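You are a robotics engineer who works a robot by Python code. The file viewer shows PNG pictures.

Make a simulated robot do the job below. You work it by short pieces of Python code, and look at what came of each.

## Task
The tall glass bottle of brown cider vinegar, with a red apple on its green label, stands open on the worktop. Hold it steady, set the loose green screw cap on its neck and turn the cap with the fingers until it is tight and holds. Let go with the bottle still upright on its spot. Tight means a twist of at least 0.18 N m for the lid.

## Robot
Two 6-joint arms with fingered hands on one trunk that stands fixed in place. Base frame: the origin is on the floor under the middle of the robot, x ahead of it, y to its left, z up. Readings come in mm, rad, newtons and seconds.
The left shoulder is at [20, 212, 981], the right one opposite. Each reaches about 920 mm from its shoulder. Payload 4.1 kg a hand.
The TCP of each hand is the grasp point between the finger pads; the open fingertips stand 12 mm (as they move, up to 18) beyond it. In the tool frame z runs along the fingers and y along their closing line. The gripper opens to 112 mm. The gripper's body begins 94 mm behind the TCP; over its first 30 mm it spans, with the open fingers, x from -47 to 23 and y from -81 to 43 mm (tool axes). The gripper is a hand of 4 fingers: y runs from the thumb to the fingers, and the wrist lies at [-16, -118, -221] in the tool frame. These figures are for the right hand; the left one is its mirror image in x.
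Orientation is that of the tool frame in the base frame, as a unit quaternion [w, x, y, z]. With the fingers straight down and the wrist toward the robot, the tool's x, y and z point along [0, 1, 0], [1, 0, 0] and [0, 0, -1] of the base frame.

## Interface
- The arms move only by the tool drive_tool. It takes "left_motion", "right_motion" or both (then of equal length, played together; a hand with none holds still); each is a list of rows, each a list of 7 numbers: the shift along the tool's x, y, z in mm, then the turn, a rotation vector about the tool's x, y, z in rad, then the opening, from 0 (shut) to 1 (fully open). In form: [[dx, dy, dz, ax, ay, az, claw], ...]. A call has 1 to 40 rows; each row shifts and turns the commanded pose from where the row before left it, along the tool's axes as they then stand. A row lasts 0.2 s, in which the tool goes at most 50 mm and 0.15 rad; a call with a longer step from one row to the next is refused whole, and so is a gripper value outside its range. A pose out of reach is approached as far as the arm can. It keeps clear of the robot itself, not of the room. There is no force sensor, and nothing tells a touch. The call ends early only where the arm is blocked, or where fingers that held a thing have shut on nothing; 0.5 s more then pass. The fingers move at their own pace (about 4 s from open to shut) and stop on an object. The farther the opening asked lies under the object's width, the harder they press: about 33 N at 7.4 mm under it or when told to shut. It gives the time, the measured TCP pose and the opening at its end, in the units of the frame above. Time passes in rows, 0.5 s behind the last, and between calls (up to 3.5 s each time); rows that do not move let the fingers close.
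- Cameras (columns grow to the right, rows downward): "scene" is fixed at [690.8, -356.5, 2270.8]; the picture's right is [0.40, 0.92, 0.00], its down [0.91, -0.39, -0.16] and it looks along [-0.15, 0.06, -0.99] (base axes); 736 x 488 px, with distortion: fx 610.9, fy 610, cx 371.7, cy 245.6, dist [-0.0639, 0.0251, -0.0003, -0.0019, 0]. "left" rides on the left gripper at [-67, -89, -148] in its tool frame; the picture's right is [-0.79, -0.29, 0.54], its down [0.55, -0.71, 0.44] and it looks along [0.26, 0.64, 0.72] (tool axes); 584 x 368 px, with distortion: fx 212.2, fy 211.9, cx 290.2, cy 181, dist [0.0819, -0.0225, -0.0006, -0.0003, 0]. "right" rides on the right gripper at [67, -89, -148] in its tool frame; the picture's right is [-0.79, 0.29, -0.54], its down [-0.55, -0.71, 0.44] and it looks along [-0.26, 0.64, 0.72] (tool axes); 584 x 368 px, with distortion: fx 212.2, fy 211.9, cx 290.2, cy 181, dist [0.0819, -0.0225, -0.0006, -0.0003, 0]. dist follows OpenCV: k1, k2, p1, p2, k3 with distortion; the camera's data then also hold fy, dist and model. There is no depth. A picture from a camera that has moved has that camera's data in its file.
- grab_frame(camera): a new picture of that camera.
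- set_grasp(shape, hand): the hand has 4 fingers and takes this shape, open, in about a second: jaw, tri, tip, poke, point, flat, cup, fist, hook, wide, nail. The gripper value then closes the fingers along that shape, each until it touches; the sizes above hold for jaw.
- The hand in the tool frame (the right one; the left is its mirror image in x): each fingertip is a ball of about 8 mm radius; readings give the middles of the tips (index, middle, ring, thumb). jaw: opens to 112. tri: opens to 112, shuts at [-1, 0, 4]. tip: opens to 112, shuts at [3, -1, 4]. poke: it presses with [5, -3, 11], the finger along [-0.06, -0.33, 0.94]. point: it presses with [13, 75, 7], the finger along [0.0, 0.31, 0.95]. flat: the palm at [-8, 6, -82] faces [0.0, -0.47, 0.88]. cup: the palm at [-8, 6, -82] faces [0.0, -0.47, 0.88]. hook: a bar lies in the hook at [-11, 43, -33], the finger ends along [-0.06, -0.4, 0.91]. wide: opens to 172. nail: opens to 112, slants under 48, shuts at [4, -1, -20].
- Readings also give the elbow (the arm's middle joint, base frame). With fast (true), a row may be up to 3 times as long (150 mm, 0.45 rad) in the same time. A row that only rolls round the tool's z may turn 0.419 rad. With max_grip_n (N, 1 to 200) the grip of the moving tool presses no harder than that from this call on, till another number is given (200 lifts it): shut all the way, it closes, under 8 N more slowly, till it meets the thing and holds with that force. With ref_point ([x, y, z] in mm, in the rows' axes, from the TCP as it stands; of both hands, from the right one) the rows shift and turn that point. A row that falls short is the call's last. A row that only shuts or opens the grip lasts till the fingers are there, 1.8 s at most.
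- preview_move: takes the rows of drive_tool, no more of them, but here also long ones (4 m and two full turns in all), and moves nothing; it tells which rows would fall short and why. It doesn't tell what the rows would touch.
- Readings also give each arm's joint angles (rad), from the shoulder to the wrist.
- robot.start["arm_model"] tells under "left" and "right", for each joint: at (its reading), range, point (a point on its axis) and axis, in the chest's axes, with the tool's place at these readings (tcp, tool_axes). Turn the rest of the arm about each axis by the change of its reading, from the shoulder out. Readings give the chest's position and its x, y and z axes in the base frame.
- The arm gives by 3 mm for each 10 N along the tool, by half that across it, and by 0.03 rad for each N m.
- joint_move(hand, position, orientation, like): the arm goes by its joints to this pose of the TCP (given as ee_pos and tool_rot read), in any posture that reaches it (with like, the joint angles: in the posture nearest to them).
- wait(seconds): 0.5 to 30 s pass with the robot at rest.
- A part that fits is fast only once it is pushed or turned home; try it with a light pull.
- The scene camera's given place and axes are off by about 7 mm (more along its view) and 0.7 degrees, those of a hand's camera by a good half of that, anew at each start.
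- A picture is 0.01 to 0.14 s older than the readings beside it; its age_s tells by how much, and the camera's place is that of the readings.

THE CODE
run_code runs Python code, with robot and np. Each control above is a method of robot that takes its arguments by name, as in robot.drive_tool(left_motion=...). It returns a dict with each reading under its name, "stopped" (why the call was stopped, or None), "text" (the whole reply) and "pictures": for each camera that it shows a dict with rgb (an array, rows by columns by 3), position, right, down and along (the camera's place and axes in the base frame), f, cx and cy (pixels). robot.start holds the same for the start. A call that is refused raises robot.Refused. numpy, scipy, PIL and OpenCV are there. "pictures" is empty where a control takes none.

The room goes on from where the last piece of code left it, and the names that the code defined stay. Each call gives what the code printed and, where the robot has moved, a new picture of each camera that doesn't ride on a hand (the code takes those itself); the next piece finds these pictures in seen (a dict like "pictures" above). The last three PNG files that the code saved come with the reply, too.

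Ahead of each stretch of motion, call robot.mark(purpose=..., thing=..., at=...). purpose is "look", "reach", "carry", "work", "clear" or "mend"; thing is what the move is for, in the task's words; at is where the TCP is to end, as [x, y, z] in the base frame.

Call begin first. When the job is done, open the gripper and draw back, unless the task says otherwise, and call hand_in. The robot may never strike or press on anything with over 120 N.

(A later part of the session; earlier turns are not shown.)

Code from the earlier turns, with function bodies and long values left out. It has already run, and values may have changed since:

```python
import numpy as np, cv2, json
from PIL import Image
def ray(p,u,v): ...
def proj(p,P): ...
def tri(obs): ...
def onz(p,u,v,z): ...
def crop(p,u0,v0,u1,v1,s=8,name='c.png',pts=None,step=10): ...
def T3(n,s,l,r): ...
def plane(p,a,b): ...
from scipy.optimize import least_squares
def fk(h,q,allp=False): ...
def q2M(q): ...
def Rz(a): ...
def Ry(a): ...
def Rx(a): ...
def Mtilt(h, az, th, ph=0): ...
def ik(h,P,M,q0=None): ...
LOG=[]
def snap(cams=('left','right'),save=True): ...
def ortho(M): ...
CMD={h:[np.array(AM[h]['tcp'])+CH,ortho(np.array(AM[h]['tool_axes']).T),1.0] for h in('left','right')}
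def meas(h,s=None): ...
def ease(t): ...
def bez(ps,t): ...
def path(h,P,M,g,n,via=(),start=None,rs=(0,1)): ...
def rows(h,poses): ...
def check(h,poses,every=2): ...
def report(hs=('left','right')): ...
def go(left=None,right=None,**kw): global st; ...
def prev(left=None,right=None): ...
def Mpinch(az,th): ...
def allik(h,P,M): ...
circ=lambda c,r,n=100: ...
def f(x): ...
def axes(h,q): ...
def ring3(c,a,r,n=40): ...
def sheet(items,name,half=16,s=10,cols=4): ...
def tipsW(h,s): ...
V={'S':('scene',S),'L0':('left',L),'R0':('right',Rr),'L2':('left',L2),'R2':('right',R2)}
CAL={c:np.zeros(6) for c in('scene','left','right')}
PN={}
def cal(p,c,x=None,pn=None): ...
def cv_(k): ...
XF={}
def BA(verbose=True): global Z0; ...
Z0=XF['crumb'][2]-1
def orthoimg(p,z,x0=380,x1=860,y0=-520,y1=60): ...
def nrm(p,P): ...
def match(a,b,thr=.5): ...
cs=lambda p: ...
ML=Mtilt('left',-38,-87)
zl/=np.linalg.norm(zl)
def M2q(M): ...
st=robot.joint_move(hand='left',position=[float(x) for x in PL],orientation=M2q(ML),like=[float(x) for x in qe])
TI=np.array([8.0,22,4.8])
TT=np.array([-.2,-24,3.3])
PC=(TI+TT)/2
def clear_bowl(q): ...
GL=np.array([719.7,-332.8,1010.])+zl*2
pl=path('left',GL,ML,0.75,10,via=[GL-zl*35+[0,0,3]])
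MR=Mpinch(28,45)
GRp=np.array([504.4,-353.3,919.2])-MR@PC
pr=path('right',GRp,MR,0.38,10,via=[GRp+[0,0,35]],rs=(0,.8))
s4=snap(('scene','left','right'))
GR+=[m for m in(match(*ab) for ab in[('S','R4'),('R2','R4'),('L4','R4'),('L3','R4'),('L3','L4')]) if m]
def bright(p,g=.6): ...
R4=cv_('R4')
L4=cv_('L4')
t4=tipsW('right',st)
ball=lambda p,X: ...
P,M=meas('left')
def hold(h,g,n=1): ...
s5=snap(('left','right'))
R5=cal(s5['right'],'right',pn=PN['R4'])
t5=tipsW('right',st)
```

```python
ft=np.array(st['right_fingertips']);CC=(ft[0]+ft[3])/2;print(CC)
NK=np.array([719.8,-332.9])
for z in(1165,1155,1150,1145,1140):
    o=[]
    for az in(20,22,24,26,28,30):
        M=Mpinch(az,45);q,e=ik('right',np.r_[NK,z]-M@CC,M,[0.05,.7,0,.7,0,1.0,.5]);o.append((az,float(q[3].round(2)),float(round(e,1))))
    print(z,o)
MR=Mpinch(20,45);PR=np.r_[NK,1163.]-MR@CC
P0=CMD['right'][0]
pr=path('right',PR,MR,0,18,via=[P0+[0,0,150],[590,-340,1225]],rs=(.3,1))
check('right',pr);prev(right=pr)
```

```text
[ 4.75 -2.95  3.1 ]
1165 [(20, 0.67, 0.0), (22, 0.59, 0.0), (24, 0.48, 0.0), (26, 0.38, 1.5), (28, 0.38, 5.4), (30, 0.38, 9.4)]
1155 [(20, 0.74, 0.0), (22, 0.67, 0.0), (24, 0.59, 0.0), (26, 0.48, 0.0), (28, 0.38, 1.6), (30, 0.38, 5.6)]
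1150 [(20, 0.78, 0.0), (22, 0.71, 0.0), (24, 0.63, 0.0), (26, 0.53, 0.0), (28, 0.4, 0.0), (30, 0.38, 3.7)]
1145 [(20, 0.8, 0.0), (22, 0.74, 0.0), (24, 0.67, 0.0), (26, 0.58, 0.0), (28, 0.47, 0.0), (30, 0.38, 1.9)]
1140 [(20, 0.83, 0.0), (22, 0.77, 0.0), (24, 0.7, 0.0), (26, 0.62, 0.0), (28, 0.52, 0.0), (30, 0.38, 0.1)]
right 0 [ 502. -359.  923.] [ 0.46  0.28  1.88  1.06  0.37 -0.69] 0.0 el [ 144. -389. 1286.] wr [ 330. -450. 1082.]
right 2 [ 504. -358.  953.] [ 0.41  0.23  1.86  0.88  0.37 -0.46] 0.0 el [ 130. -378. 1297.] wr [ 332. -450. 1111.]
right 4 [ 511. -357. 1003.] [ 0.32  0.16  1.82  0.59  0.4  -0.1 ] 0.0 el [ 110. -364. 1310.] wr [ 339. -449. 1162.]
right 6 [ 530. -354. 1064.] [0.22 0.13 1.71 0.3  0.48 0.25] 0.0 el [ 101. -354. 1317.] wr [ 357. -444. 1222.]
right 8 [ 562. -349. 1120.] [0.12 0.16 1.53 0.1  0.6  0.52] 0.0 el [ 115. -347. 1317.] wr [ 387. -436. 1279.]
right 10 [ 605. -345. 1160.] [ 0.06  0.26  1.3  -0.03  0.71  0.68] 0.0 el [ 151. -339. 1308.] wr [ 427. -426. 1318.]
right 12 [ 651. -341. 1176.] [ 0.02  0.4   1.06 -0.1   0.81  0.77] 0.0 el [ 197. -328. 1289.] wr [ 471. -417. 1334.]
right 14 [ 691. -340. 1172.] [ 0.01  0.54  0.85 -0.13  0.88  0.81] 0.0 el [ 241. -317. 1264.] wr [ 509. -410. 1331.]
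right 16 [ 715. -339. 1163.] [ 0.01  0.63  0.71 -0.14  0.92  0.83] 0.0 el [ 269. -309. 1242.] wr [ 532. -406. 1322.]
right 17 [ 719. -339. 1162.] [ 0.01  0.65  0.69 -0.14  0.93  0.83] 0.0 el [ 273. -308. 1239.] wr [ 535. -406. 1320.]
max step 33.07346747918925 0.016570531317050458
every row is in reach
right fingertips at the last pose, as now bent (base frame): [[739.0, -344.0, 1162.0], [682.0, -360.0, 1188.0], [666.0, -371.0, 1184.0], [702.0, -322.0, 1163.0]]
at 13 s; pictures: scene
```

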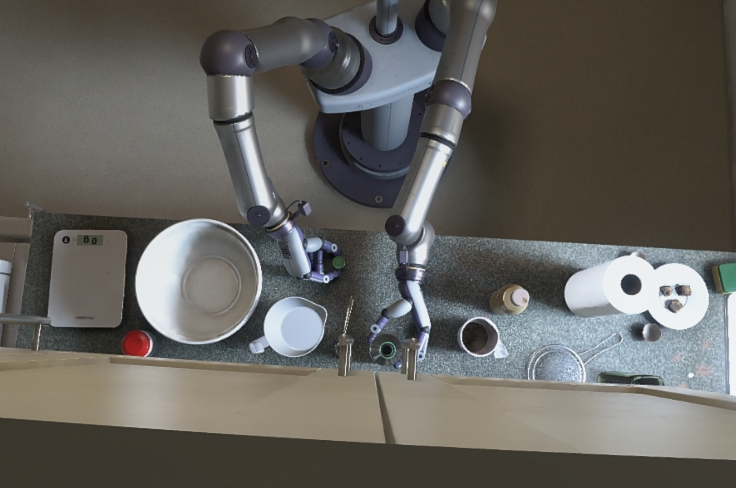

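```python
MR=Mpinch(22,45);PR=np.r_[NK,1163.]-MR@CC
pr=path('right',PR,MR,0,18,via=[P0+[0,0,150],[590,-340,1225]],rs=(.3,1))
prev(right=pr)
robot.mark(purpose="carry",thing="green screw cap",at=[float(x) for x in PR-[0,0,20]])
go(right=pr)
s6=snap(('scene','left','right'))
L6=cal(s6['left'],'left',pn=PN['L4']);R6=cal(s6['right'],'right');S6=cal(s6['scene'],'scene')
a=crop(L6,385,50,495,160,6,None);b=crop(bright(R6),235,180,345,290,6,None);c=crop(S6,360,322,415,377,12,None)
Image.fromarray(np.hstack([a,b,c])).save('a.png')
```

```text
every row is in reach
right fingertips at the last pose, as now bent (base frame): [[739.0, -343.0, 1162.0], [683.0, -361.0, 1187.0], [667.0, -373.0, 1184.0], [702.0, -322.0, 1163.0]]
t 16.9 stopped None
left [ 720.6 -335.6 1010.3] dP [ 0.1 -1.   0.3] dR(base) [ 0.001 -0.001 -0.001] w 52.9 [[-10.0, 37.7, 3.5], [10.7, 39.2, 4.3], [31.4, 38.8, -0.1], [-0.4, -34.8, 2.2]] [-0.709, 1.438, 0.0, 0.548, 0.871, -0.309, 0.431]
right [ 720.  -338.9 1160.8] dP [ 1.2  0.2 -0.8] dR(base) [ 0.001 -0.002  0.004] w 25.0 [[8.2, 19.0, 4.9], [-10.9, -19.7, -50.9], [-27.1, -24.4, -60.9], [0.6, -23.7, 4.1]] [0.021, 0.677, 0.0, 0.613, -0.093, 0.976, 0.766]
at 17 s; pictures: scene, left.png, right.png, a.png
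```

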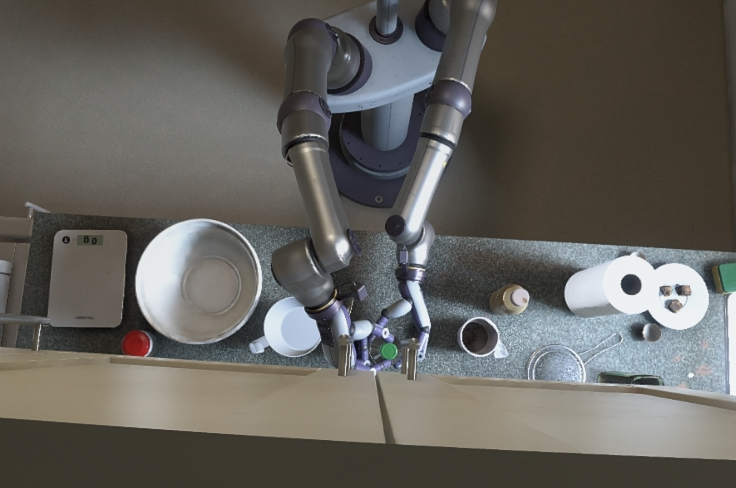

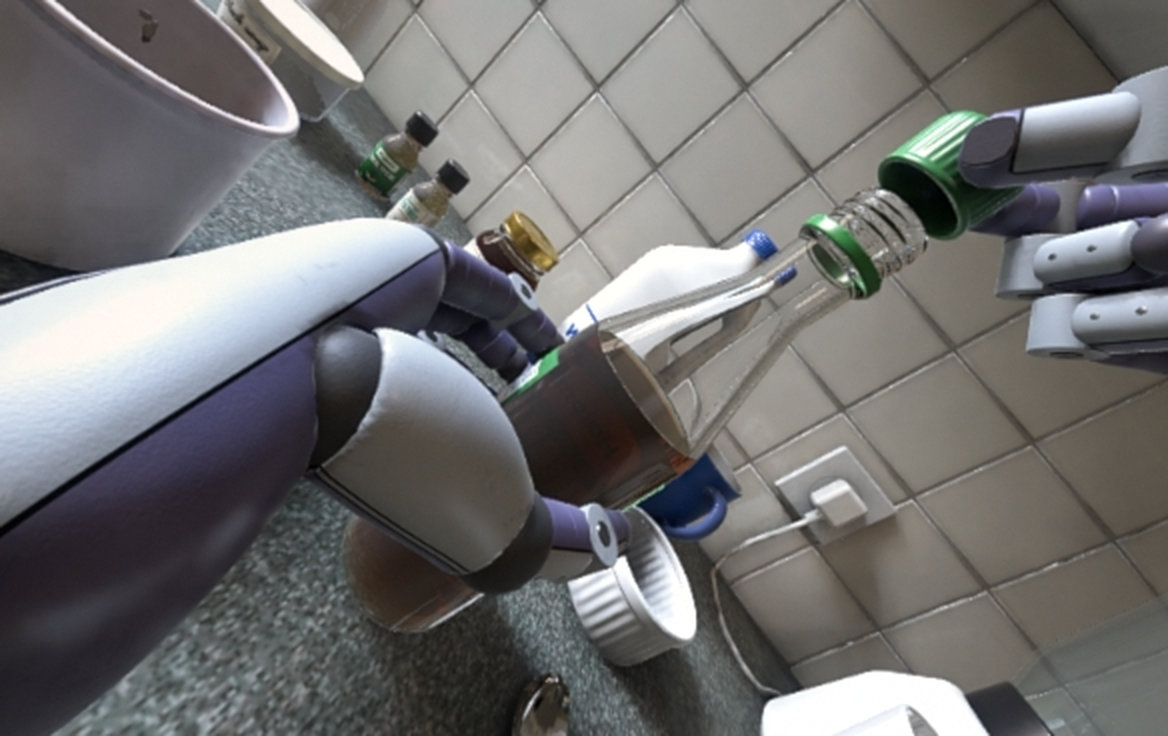

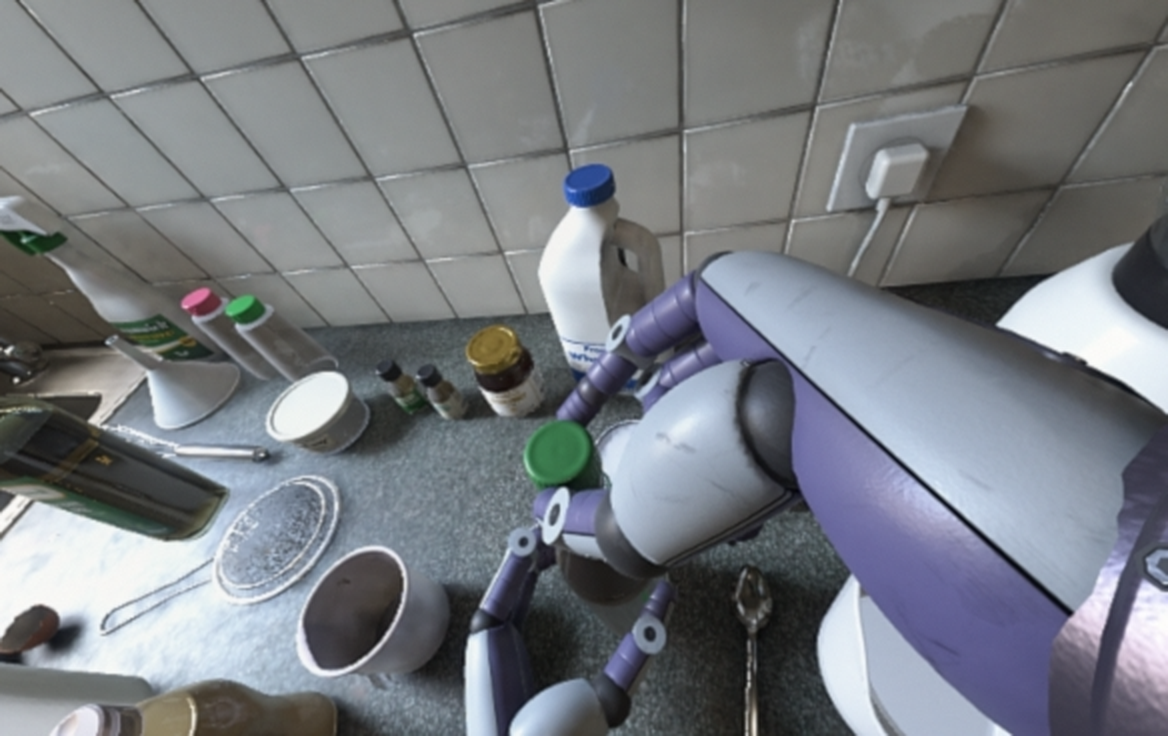

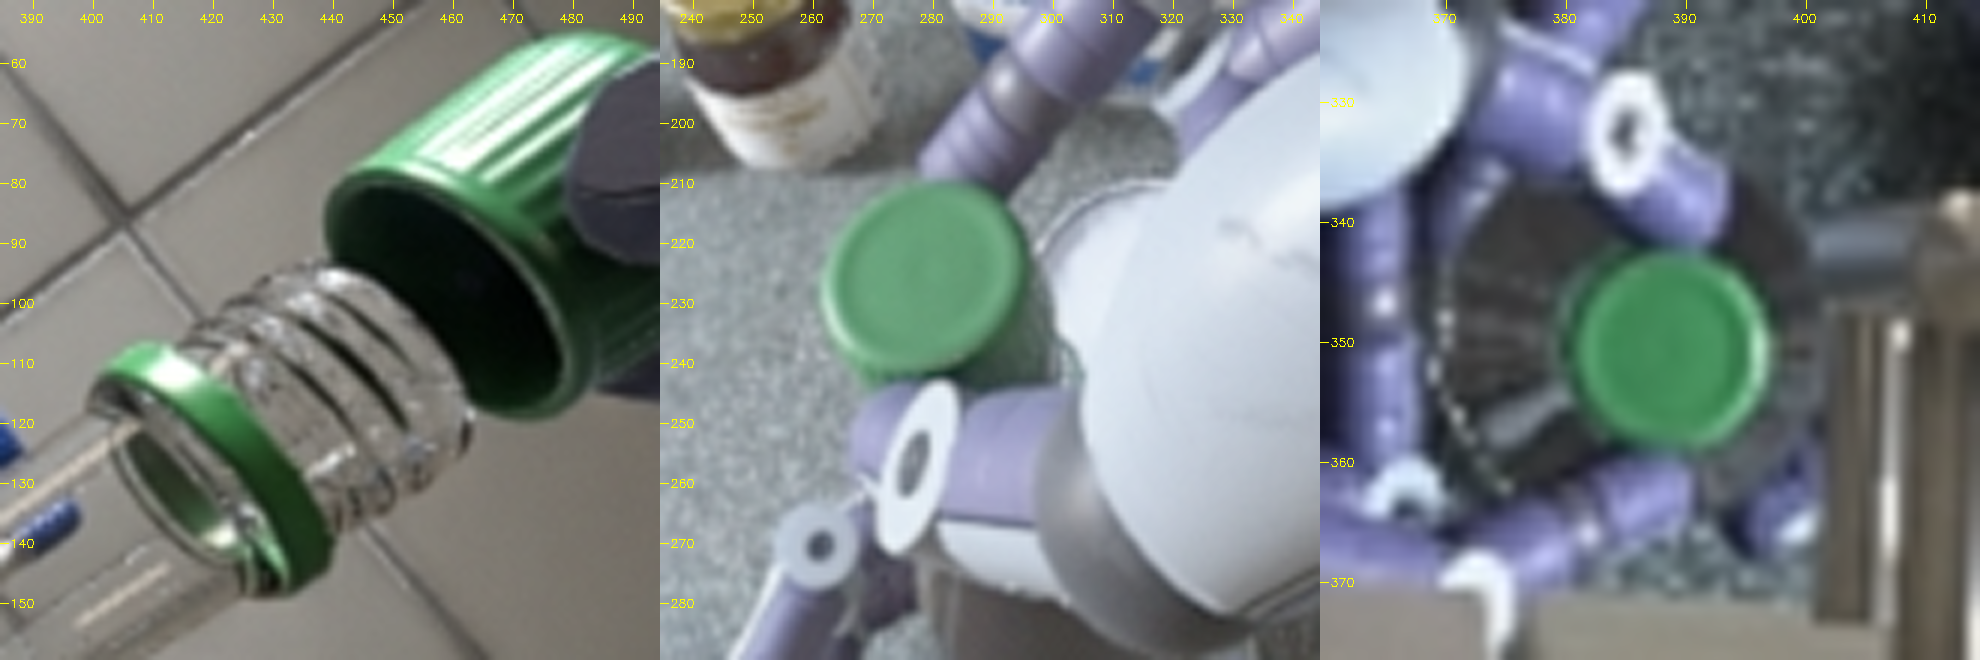

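```python
def side(p,c=None,W=40,z0=1110,z1=1185,s=10,grid=True):
    c=NK if c is None else c
    d=np.r_[c-p['position'][:2],0];d/=np.linalg.norm(d);r=np.array([d[1],-d[0],0])
    xs,zs=np.meshgrid(np.arange(-W*s,W*s)/s,z1-np.arange((z1-z0)*s)/s)
    P=np.r_[c,0]+np.outer(xs.ravel(),r)+np.outer(zs.ravel(),[0,0,1]);uv=proj(p,P).astype(np.float32)
    im=cv2.remap(p['rgb'],uv[:,0].reshape(xs.shape),uv[:,1].reshape(xs.shape),cv2.INTER_CUBIC)
    if grid:
        for x in range(-W+5,W,5): cv2.line(im,((x+W)*s,0),((x+W)*s,8),(255,255,0));cv2.putText(im,str(x),((x+W)*s-10,22),0,.4,(255,255,0))
        for z in range(z0+5,z1,5): cv2.line(im,(0,(z1-z)*s),(8,(z1-z)*s),(255,255,0));cv2.putText(im,str(z),(10,(z1-z)*s+4),0,.4,(255,255,0))
    return im,d,r
def avg(c,n=6):
    ps=[robot.grab_frame(camera=c)['pictures'][c] for _ in range(n)];q=dict(ps[0]);q['rgb']=np.mean([p['rgb'] for p in ps],0).round().astype(np.uint8);return q
L6=cal(avg('left'),'left',pn=PN['L4']);S6=cal(avg('scene'),'scene')
im,d,r=side(L6);print(d,r,L6['position'],np.linalg.norm(NK-L6['position'][:2]))
for x in(-15.4,15.4): im[::6,int((40+x)*10)]=(255,0,0)
Image.fromarray(im).save('a.png')
def green(p):
    f=p['rgb'].astype(float);return f[...,1]-(f[...,0]+f[...,2])/2
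from scipy.ndimage import map_coordinates
def fitcirc(p,c0,mode):
    g=green(p);pts=[]
    for a in np.linspace(0,2*np.pi,48,endpoint=False):
        rr=np.arange(5,11,.05);u=c0[0]+rr*np.cos(a);v=c0[1]+rr*np.sin(a);s=map_coordinates(g,[v,u],order=3)
        i=np.argmax(s) if mode=='ring' else np.argmin(np.gradient(s));pts.append((u[i],v[i]))
    pts=np.array(pts);return least_squares(lambda x:np.hypot(*(pts-x[:2]).T)-x[2],[*c0,8],loss='soft_l1',f_scale=.2).x
cr=fitcirc(s4['scene'],(387.2,350),'ring');cc=fitcirc(S6,(388.8,350.6),'edge');print(cr,cc)
print(onz(S6,*cr[:2],1127),onz(S6,*cc[:2],1162),cc[2]*(2280-1162)/611)
P,M=meas('right');print(P+M@CC)
crop(S6,372,335,404,367,25,'b.png',pts=np.c_[cc[0]+cc[2]*np.cos(np.arange(40)*.157),cc[1]+cc[2]*np.sin(np.arange(40)*.157)],step=5);
```

```text
[ 0.851 -0.525  0.   ] [-0.525 -0.851  0.   ] [ 581.941 -247.901 1084.256] 161.95677382728394
[386.96  350.086   7.748] [388.851 350.822   8.288]
[ 719.943 -332.644 1127.   ] [ 721.832 -330.709 1162.   ] 15.165418639340905
[ 720.978 -332.734 1162.179]
at 17 s; pictures: a.png, b.png
```

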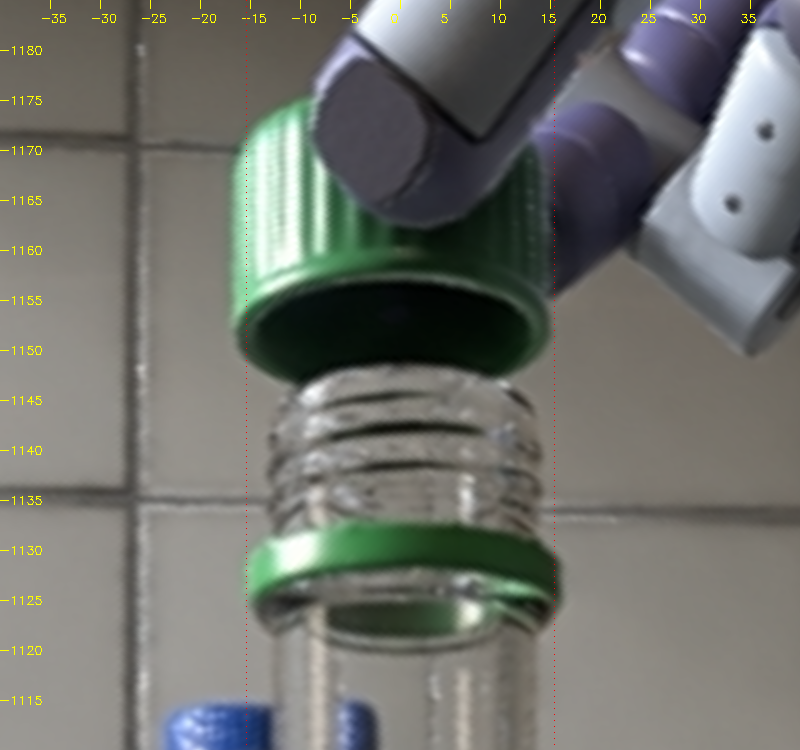

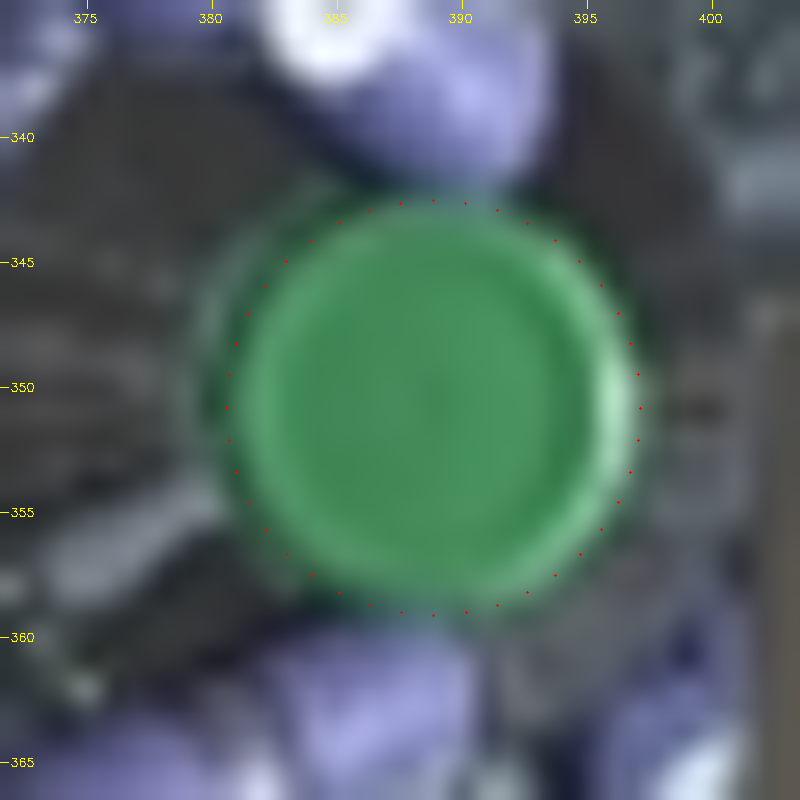

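```python
AX=NK+[-1.0,-1.1]
def capPose(az,z,g=0.0,ax=None,th=45):
    M=Mpinch(az,th);return [np.r_[AX if ax is None else ax,z]-M@CC,M,g]
pr=path('right',*capPose(24,1156.0),4)
go(right=pr)
def look(ztop=1160,name='a.png'):
    global Lx,Sx,Rx_
    Lx=cal(avg('left',4),'left',pn=PN['L4']);Sx=cal(avg('scene',4),'scene');Rx_=cal(avg('right',3),'right')
    Lf=dict(L6);Lf['rgb']=Lx['rgb']
    im,d,r=side(Lf,z0=1105,z1=1175,W=35)
    for x in(-15.5,16.3): im[::6,int((35+x)*10)]=(255,0,0)
    cc=fitcirc(Sx,(387.8,350.4),'edge');P,M=meas('right');print('cap by scene',cc.round(2),onz(Sx,*cc[:2],ztop).round(1),'by arm',(P+M@CC).round(1))
    b=crop(Sx,362,325,412,375,14,None);c=crop(bright(Rx_),248,195,318,265,10,None)
    Image.fromarray(np.hstack([im,b,c])).save(name);LOG.append({'left':Lf,'scene':Sx,'right':Rx_,'st':st});return LOG[-1]
s7=look()
```

```text
t 18.0 stopped None
left [ 720.6 -335.6 1010.3] dP [ 0.1 -1.   0.3] dR(base) [ 0.001 -0.001 -0.001] w 52.9 [[-10.0, 37.7, 3.5], [10.7, 39.2, 4.3], [31.4, 38.8, -0.1], [-0.4, -34.8, 2.2]] [-0.709, 1.438, 0.0, 0.548, 0.871, -0.309, 0.431]
right [ 716.9 -339.1 1153.6] dP [-1.1  1.1 -1. ] dR(base) [ 0.004 -0.001 -0.   ] w 25.0 [[8.2, 19.0, 4.9], [-10.9, -19.7, -50.9], [-27.1, -24.4, -60.9], [0.6, -23.7, 4.1]] [0.037, 0.688, 0.0, 0.595, -0.047, 0.99, 0.709]
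cap by scene [388.05 350.35   8.3 ] [ 720.5 -331.7 1160. ] by arm [ 717.7 -332.9 1155. ]
at 18 s; pictures: scene
```

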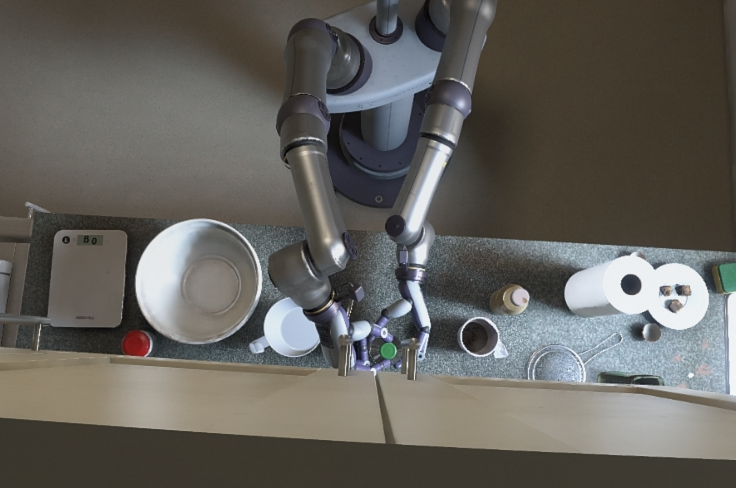

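View /workdir/runs/start0/a.png

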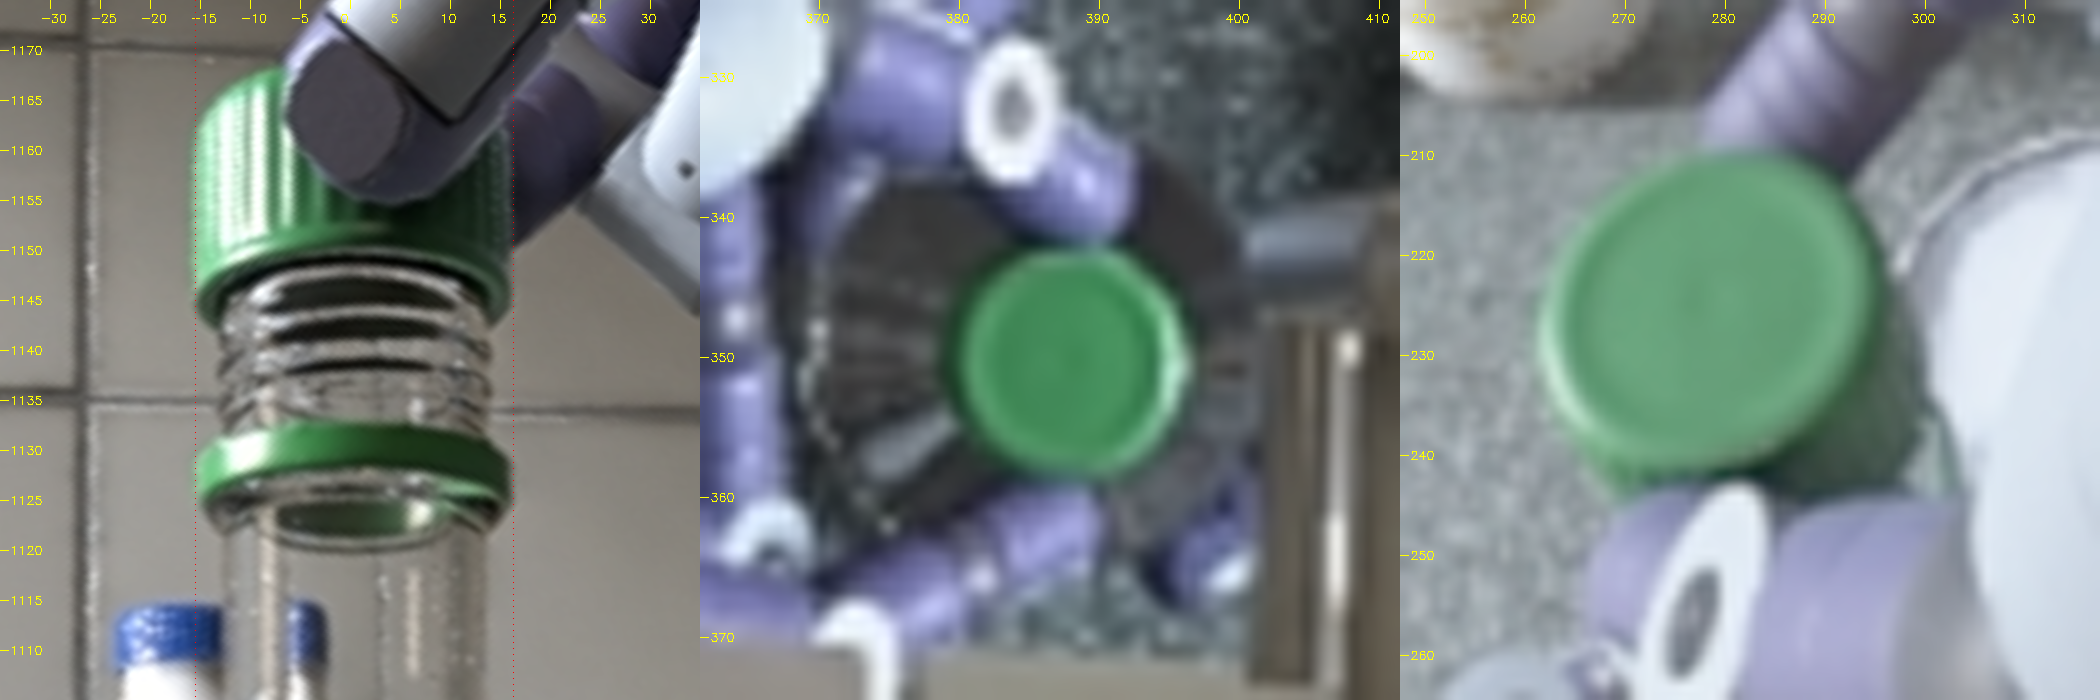

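```python
pr=path('right',*capPose(26,1144.0),6)
go(right=pr)
s8=look(1148,'l8.png')
```

```text
t 19.5 stopped None
left [ 720.6 -335.7 1010.3] dP [ 0.1 -1.1  0.3] dR(base) [ 0.001 -0.001 -0.001] w 52.9 [[-10.0, 37.7, 3.5], [10.7, 39.2, 4.3], [31.4, 38.8, -0.1], [-0.4, -34.8, 2.2]] [-0.709, 1.44, 0.0, 0.546, 0.871, -0.309, 0.431]
right [ 718.3 -340.2 1142.6] dP [ 0.1  0.  -0. ] dR(base) [ 0.003 -0.003 -0.004] w 25.0 [[8.2, 19.0, 4.9], [-10.9, -19.7, -50.9], [-27.1, -24.4, -60.9], [1.8, -24.2, 4.0]] [0.054, 0.691, 0.0, 0.611, -0.005, 0.979, 0.656]
cap by scene [387.65 350.     8.25] [ 719.9 -331.8 1148. ] by arm [ 718.9 -334.  1144. ]
at 19 s; pictures: scene
```

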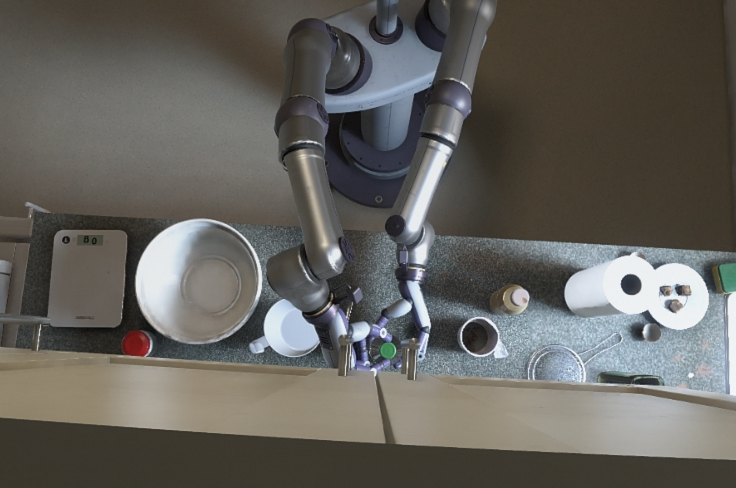

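View /workdir/runs/start0/l8.png

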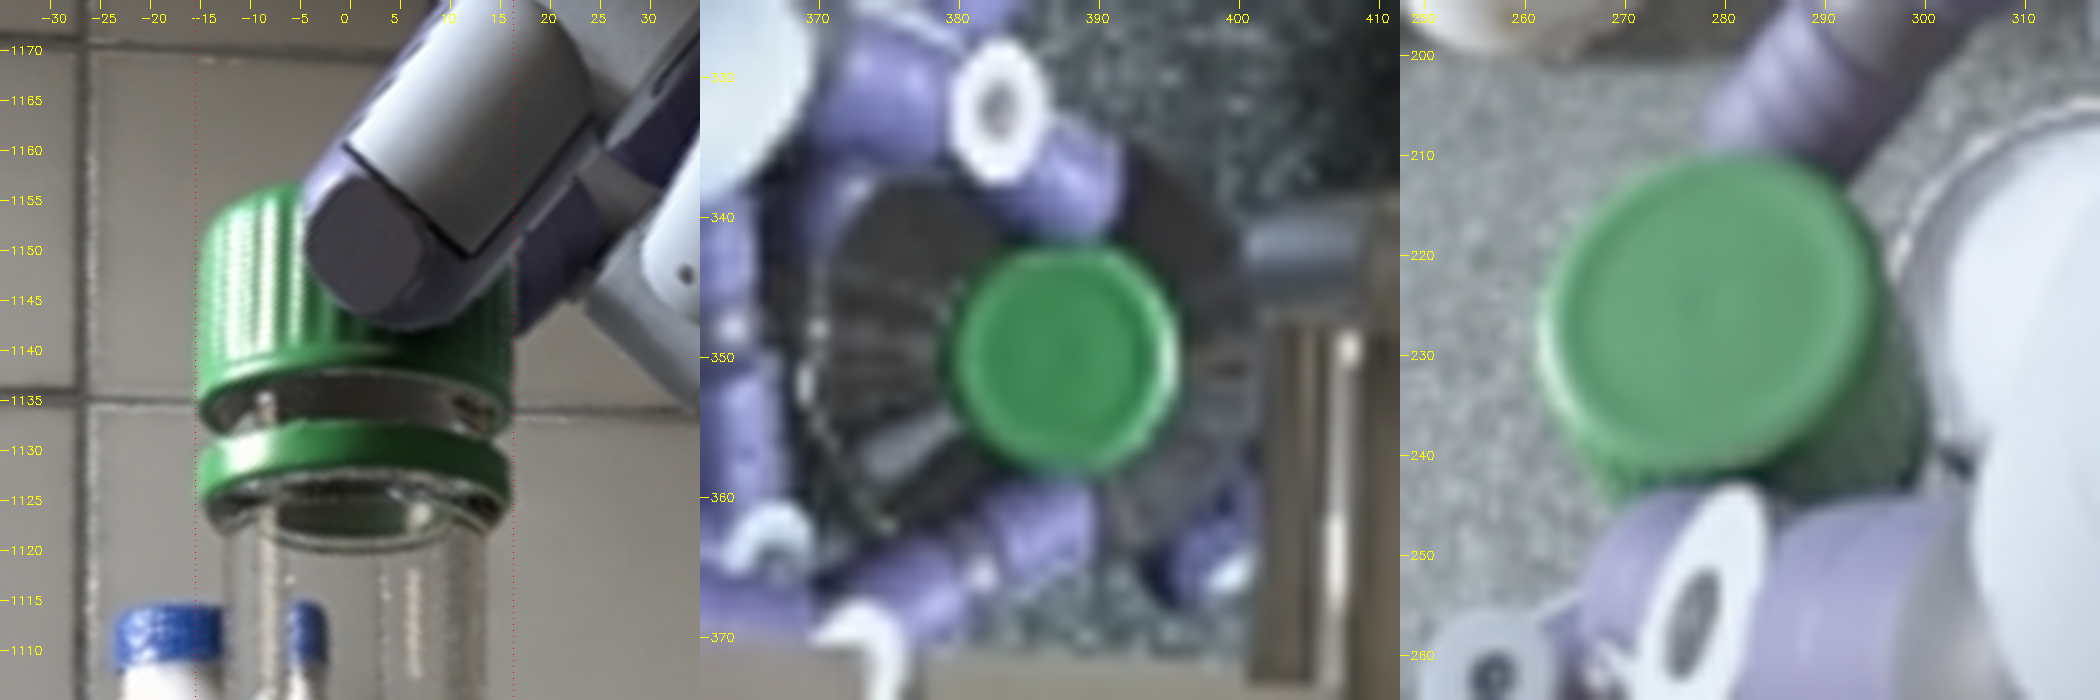

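```python
def prof(n,k=2):
    v=np.minimum(1,np.minimum(np.arange(1,n+1),np.arange(n,0,-1))/(k+1));return np.cumsum(v)/v.sum()
def stroke(a0,a1,z0,z1,n,g=0.0,press=0.0,th=45):
    return [capPose(a0+(a1-a0)*t,z0+(z1-z0)*t-press*min(1,(i+1)/2),g,th=th) for i,t in enumerate(prof(n))]
pr=stroke(26,-52,1144,1143.2,14,press=1.5)
check('right',pr,3);prev(right=pr)
robot.mark(purpose="work",thing="green screw cap",at=[float(x) for x in pr[-1][0]])
go(right=pr)
s9=look(1147,'l9.png')
```

```text
right 0 [ 718. -340. 1142.] [ 0.04  0.66  0.69 -0.05  0.92  0.71] 0.0 el [ 277. -316. 1232.] wr [ 539. -419. 1300.]
right 3 [ 716. -340. 1141.] [-0.04  0.51  1.15 -0.58  0.63  1.4 ] 0.0 el [ 234. -309. 1272.] wr [ 522. -362. 1299.]
right 6 [ 714. -338. 1141.] [-0.12  0.5   1.33 -1.11  0.74  2.15] 0.0 el [ 228. -295. 1281.] wr [ 524. -295. 1299.]
right 9 [ 713. -337. 1141.] [-0.21  0.6   1.24 -1.24  1.07  2.49] 0.0 el [ 254. -264. 1268.] wr [ 548. -232. 1299.]
right 12 [ 713. -335. 1140.] [-0.27  0.79  0.93 -1.22  1.4   2.59] 0.0 el [ 300. -221. 1229.] wr [ 587. -186. 1299.]
right 13 [ 713. -335. 1140.] [-0.27  0.83  0.86 -1.22  1.44  2.59] 0.0 el [ 307. -214. 1220.] wr [ 592. -181. 1299.]
max step 0.9241494522335866 0.11344640137963151
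every row is in reach
right fingertips at the last pose, as now bent (base frame): [[715.0, -356.0, 1140.0], [678.0, -304.0, 1171.0], [662.0, -294.0, 1167.0], [725.0, -314.0, 1141.0]]
t 22.7 stopped None
left [ 720.4 -335.8 1010.8] dP [-0.1 -1.2  0.8] dR(base) [ 0.001 -0.003 -0.003] w 52.9 [[-9.9, 37.7, 4.9], [10.7, 39.2, 4.3], [31.4, 38.8, -0.1], [-0.4, -34.8, 2.2]] [-0.709, 1.44, 0.0, 0.545, 0.873, -0.307, 0.428]
right [ 712.8 -334.5 1140.6] dP [0.2 0.2 0.3] dR(base) [ 0.003 -0.001  0.003] w 26.5 [[8.1, 16.9, 3.9], [-10.5, -20.2, -55.5], [-27.8, -23.7, -63.5], [1.0, -23.9, 3.3]] [-0.272, 0.822, 0.0, 0.866, -1.22, 1.438, 2.592]
cap by scene [386.02 350.76   8.12] [ 720.  -335.1 1147. ] by arm [ 719.  -333.8 1142. ]
at 23 s; pictures: scene
```

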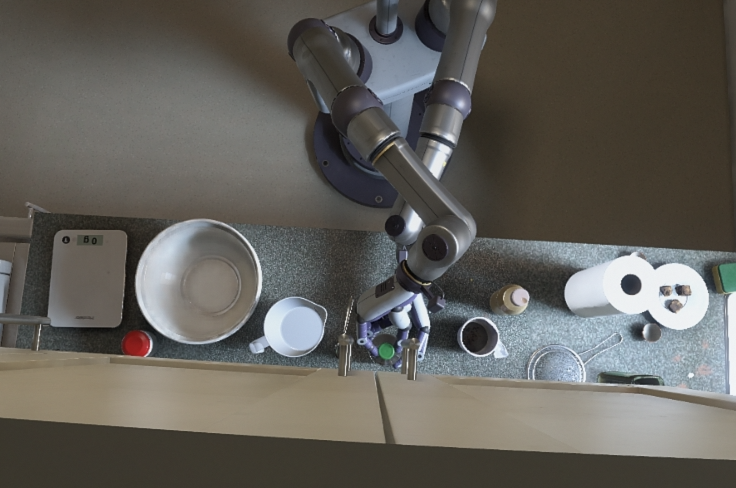

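View /workdir/runs/start0/l9.png

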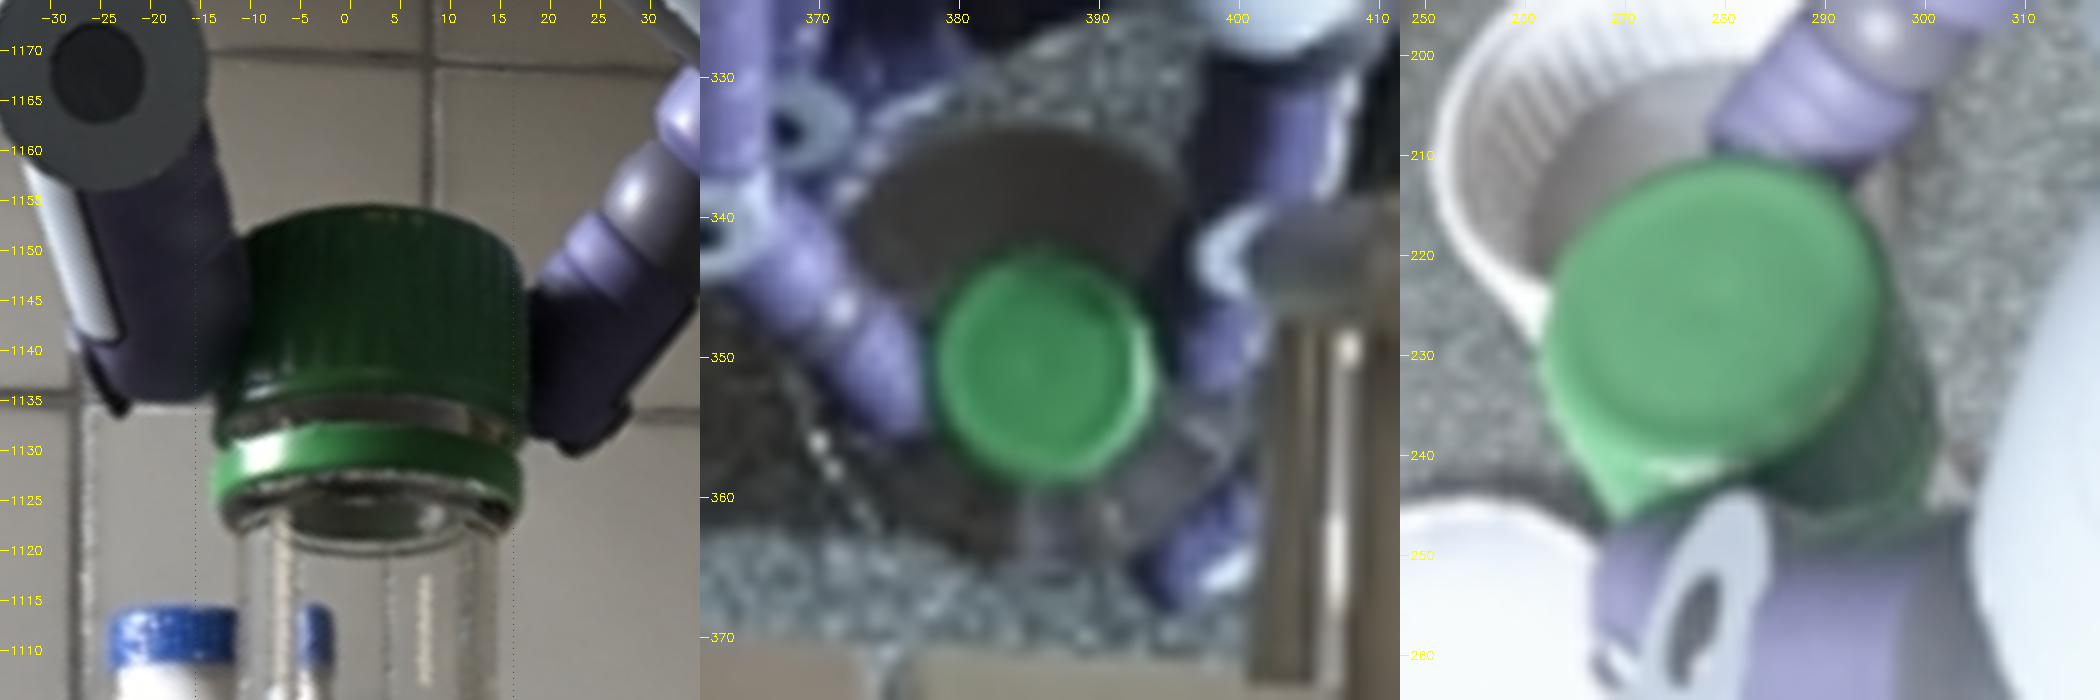

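```python
CC0=CC.copy();CC=CC0+Mpinch(0,45).T@np.array([2.2,0.4,0]);AX=np.array([720.6,-332.9]);print(CC)
robot.mark(purpose="work",thing="green screw cap",at=[float(x) for x in capPose(28,1141)[0]])
pr=[capPose(-54,1141.7,0.0),capPose(-54,1141.7,0.39)]+stroke(-54,28,1141.7,1140.7,12,0.39)
check('right',pr,13);prev(right=pr)
go(right=pr)
s10=look(1147,'l10.png');print(tipsW('right',st))
```

```text
[ 6.3   -2.134  4.49 ]
right 0 [ 713. -332. 1140.] [-0.28  0.87  0.78 -1.22  1.49  2.58] 0.0 el [ 316. -204. 1210.] wr [ 598. -174. 1299.]
right 13 [ 718. -341. 1139.] [0.07 0.73 0.52 0.04 1.05 0.6 ] 0.0 el [ 295. -316. 1212.] wr [ 546. -432. 1298.]
max step 2.866133524539761 0.14311699866353517
every row is in reach
right fingertips at the last pose, as now bent (base frame): [[738.0, -342.0, 1140.0], [681.0, -373.0, 1173.0], [669.0, -386.0, 1167.0], [700.0, -327.0, 1140.0]]
t 26.7 stopped None
left [ 719.9 -335.1 1010. ] dP [-0.6 -0.5  0. ] dR(base) [-0.001 -0.001  0.001] w 52.8 [[-9.9, 37.7, 4.9], [10.7, 39.2, 4.3], [31.4, 38.8, -0.1], [-0.4, -34.8, 2.2]] [-0.709, 1.44, 0.0, 0.546, 0.867, -0.309, 0.435]
right [ 719.7 -340.9 1139.1] dP [ 1.2 -0.4 -0.2] dR(base) [-0.003  0.     0.004] w 44.7 [[8.9, 28.8, 5.2], [-10.4, -15.9, -35.4], [-26.7, -22.2, -46.4], [0.1, -30.9, 2.4]] [0.07, 0.742, 0.0, 0.496, 0.037, 1.061, 0.597]
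cap by scene [387.77 349.69   8.21] [ 719.5 -331.4 1147. ] by arm [ 721.8 -333.3 1140.5]
[[ 749.738 -346.665 1138.677]
 [ 691.535 -361.684 1158.819]
 [ 676.136 -375.159 1156.046]
 [ 693.792 -323.949 1140.515]]
at 27 s; pictures: scene
```

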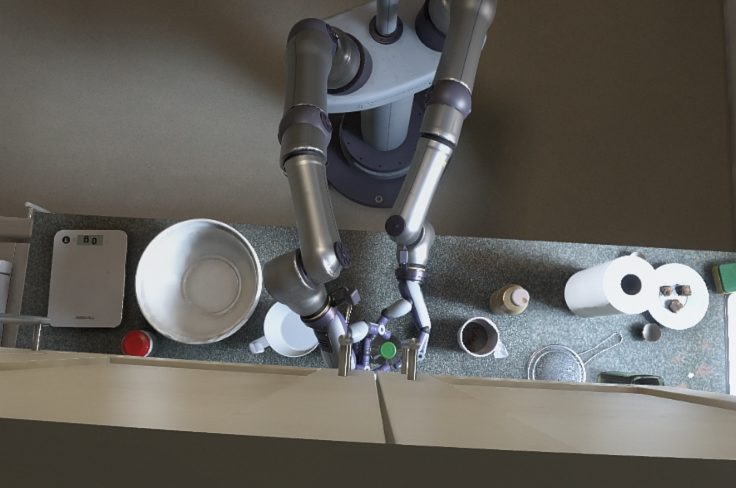

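View /workdir/runs/start0/l10.png

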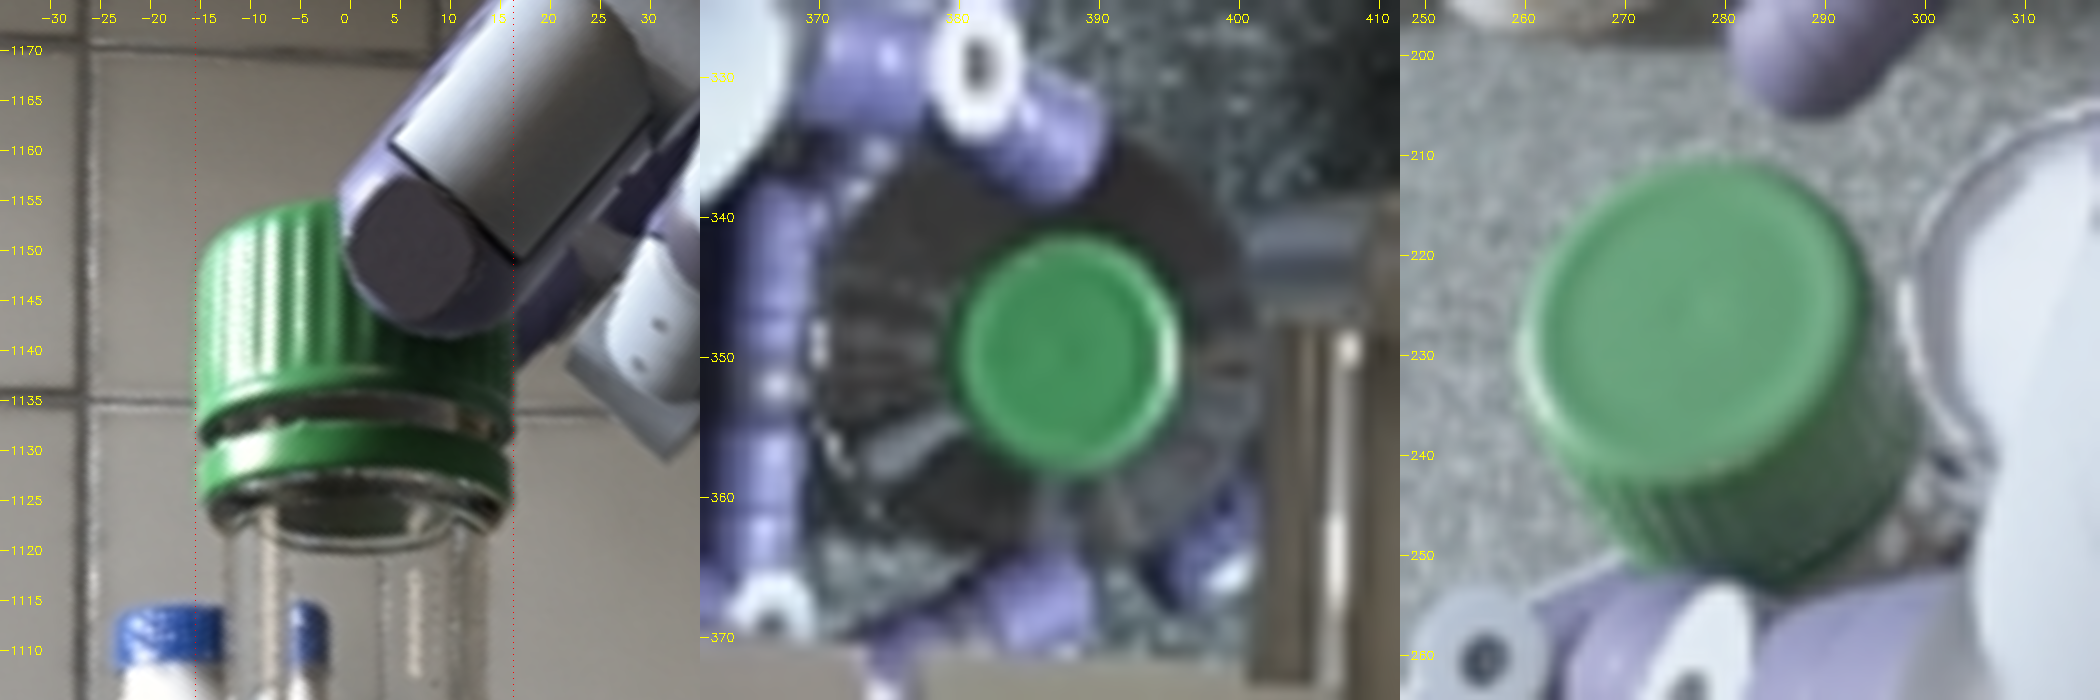

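```python
Mz=Mpinch(0,45);fw=np.cross(Mz[2],(TI-TT)/np.linalg.norm(TI-TT));fw*=np.sign(fw[2]);ey=(TI-TT)/np.linalg.norm(TI-TT);print(fw)
for n,s,uv,zt in(('s7',s7,(278.5,225.6),1161),('s8',s8,(278.6,226),1150),('s9',s9,(278.6,226),1148),('s10',s10,(276.4,226.7),1148)):
    X=onz(s['right'],*uv,zt);P,M=meas('right',s['st']);c=M.T@(X-P);ft=np.array(s['st']['right_fingertips']);m=(ft[0]+ft[3])/2
    print(n,X.round(1),'tool',c.round(1),'fw',((c-m)@fw).round(1),'y',((c-m)@ey).round(1),'up',((c-m)@Mz[2]).round(1))
t=tipsW('right',st)
a=crop(s10['scene'],368,325,408,375,16,None,pts=np.r_[ball(s10['scene'],t[0]),ball(s10['scene'],t[3])],step=5)
t9=tipsW('right',s9['st'])
b=crop(s9['scene'],366,325,406,375,16,None,pts=np.r_[ball(s9['scene'],t9[0]),ball(s9['scene'],t9[3])],step=5)
c=crop(bright(s10['right']),255,190,315,270,10,None,pts=np.r_[ball(s10['right'],t[0]),ball(s10['right'],t[3])],step=5)
Image.fromarray(np.hstack([a,b,c])).save('m.png')
```

```text
[ 0.699 -0.147  0.699]
s7 [ 718.1 -332.1 1161. ] tool [ 9.6 -3.6 -0.5] fw 0.3 y -0.5 up 7.3
s8 [ 716.1 -331.8 1150. ] tool [ 8.9 -7.  -0.7] fw -0.2 y -3.8 up 6.8
s9 [ 720.4 -331.3 1148. ] tool [ 9.1 -6.4 -0.6] fw 0.6 y -2.2 up 6.4
s10 [ 716.4 -331.9 1148. ] tool [10.1 -8.2 -1.5] fw 1.2 y -6.2 up 8.4
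at 27 s; pictures: m.png
```

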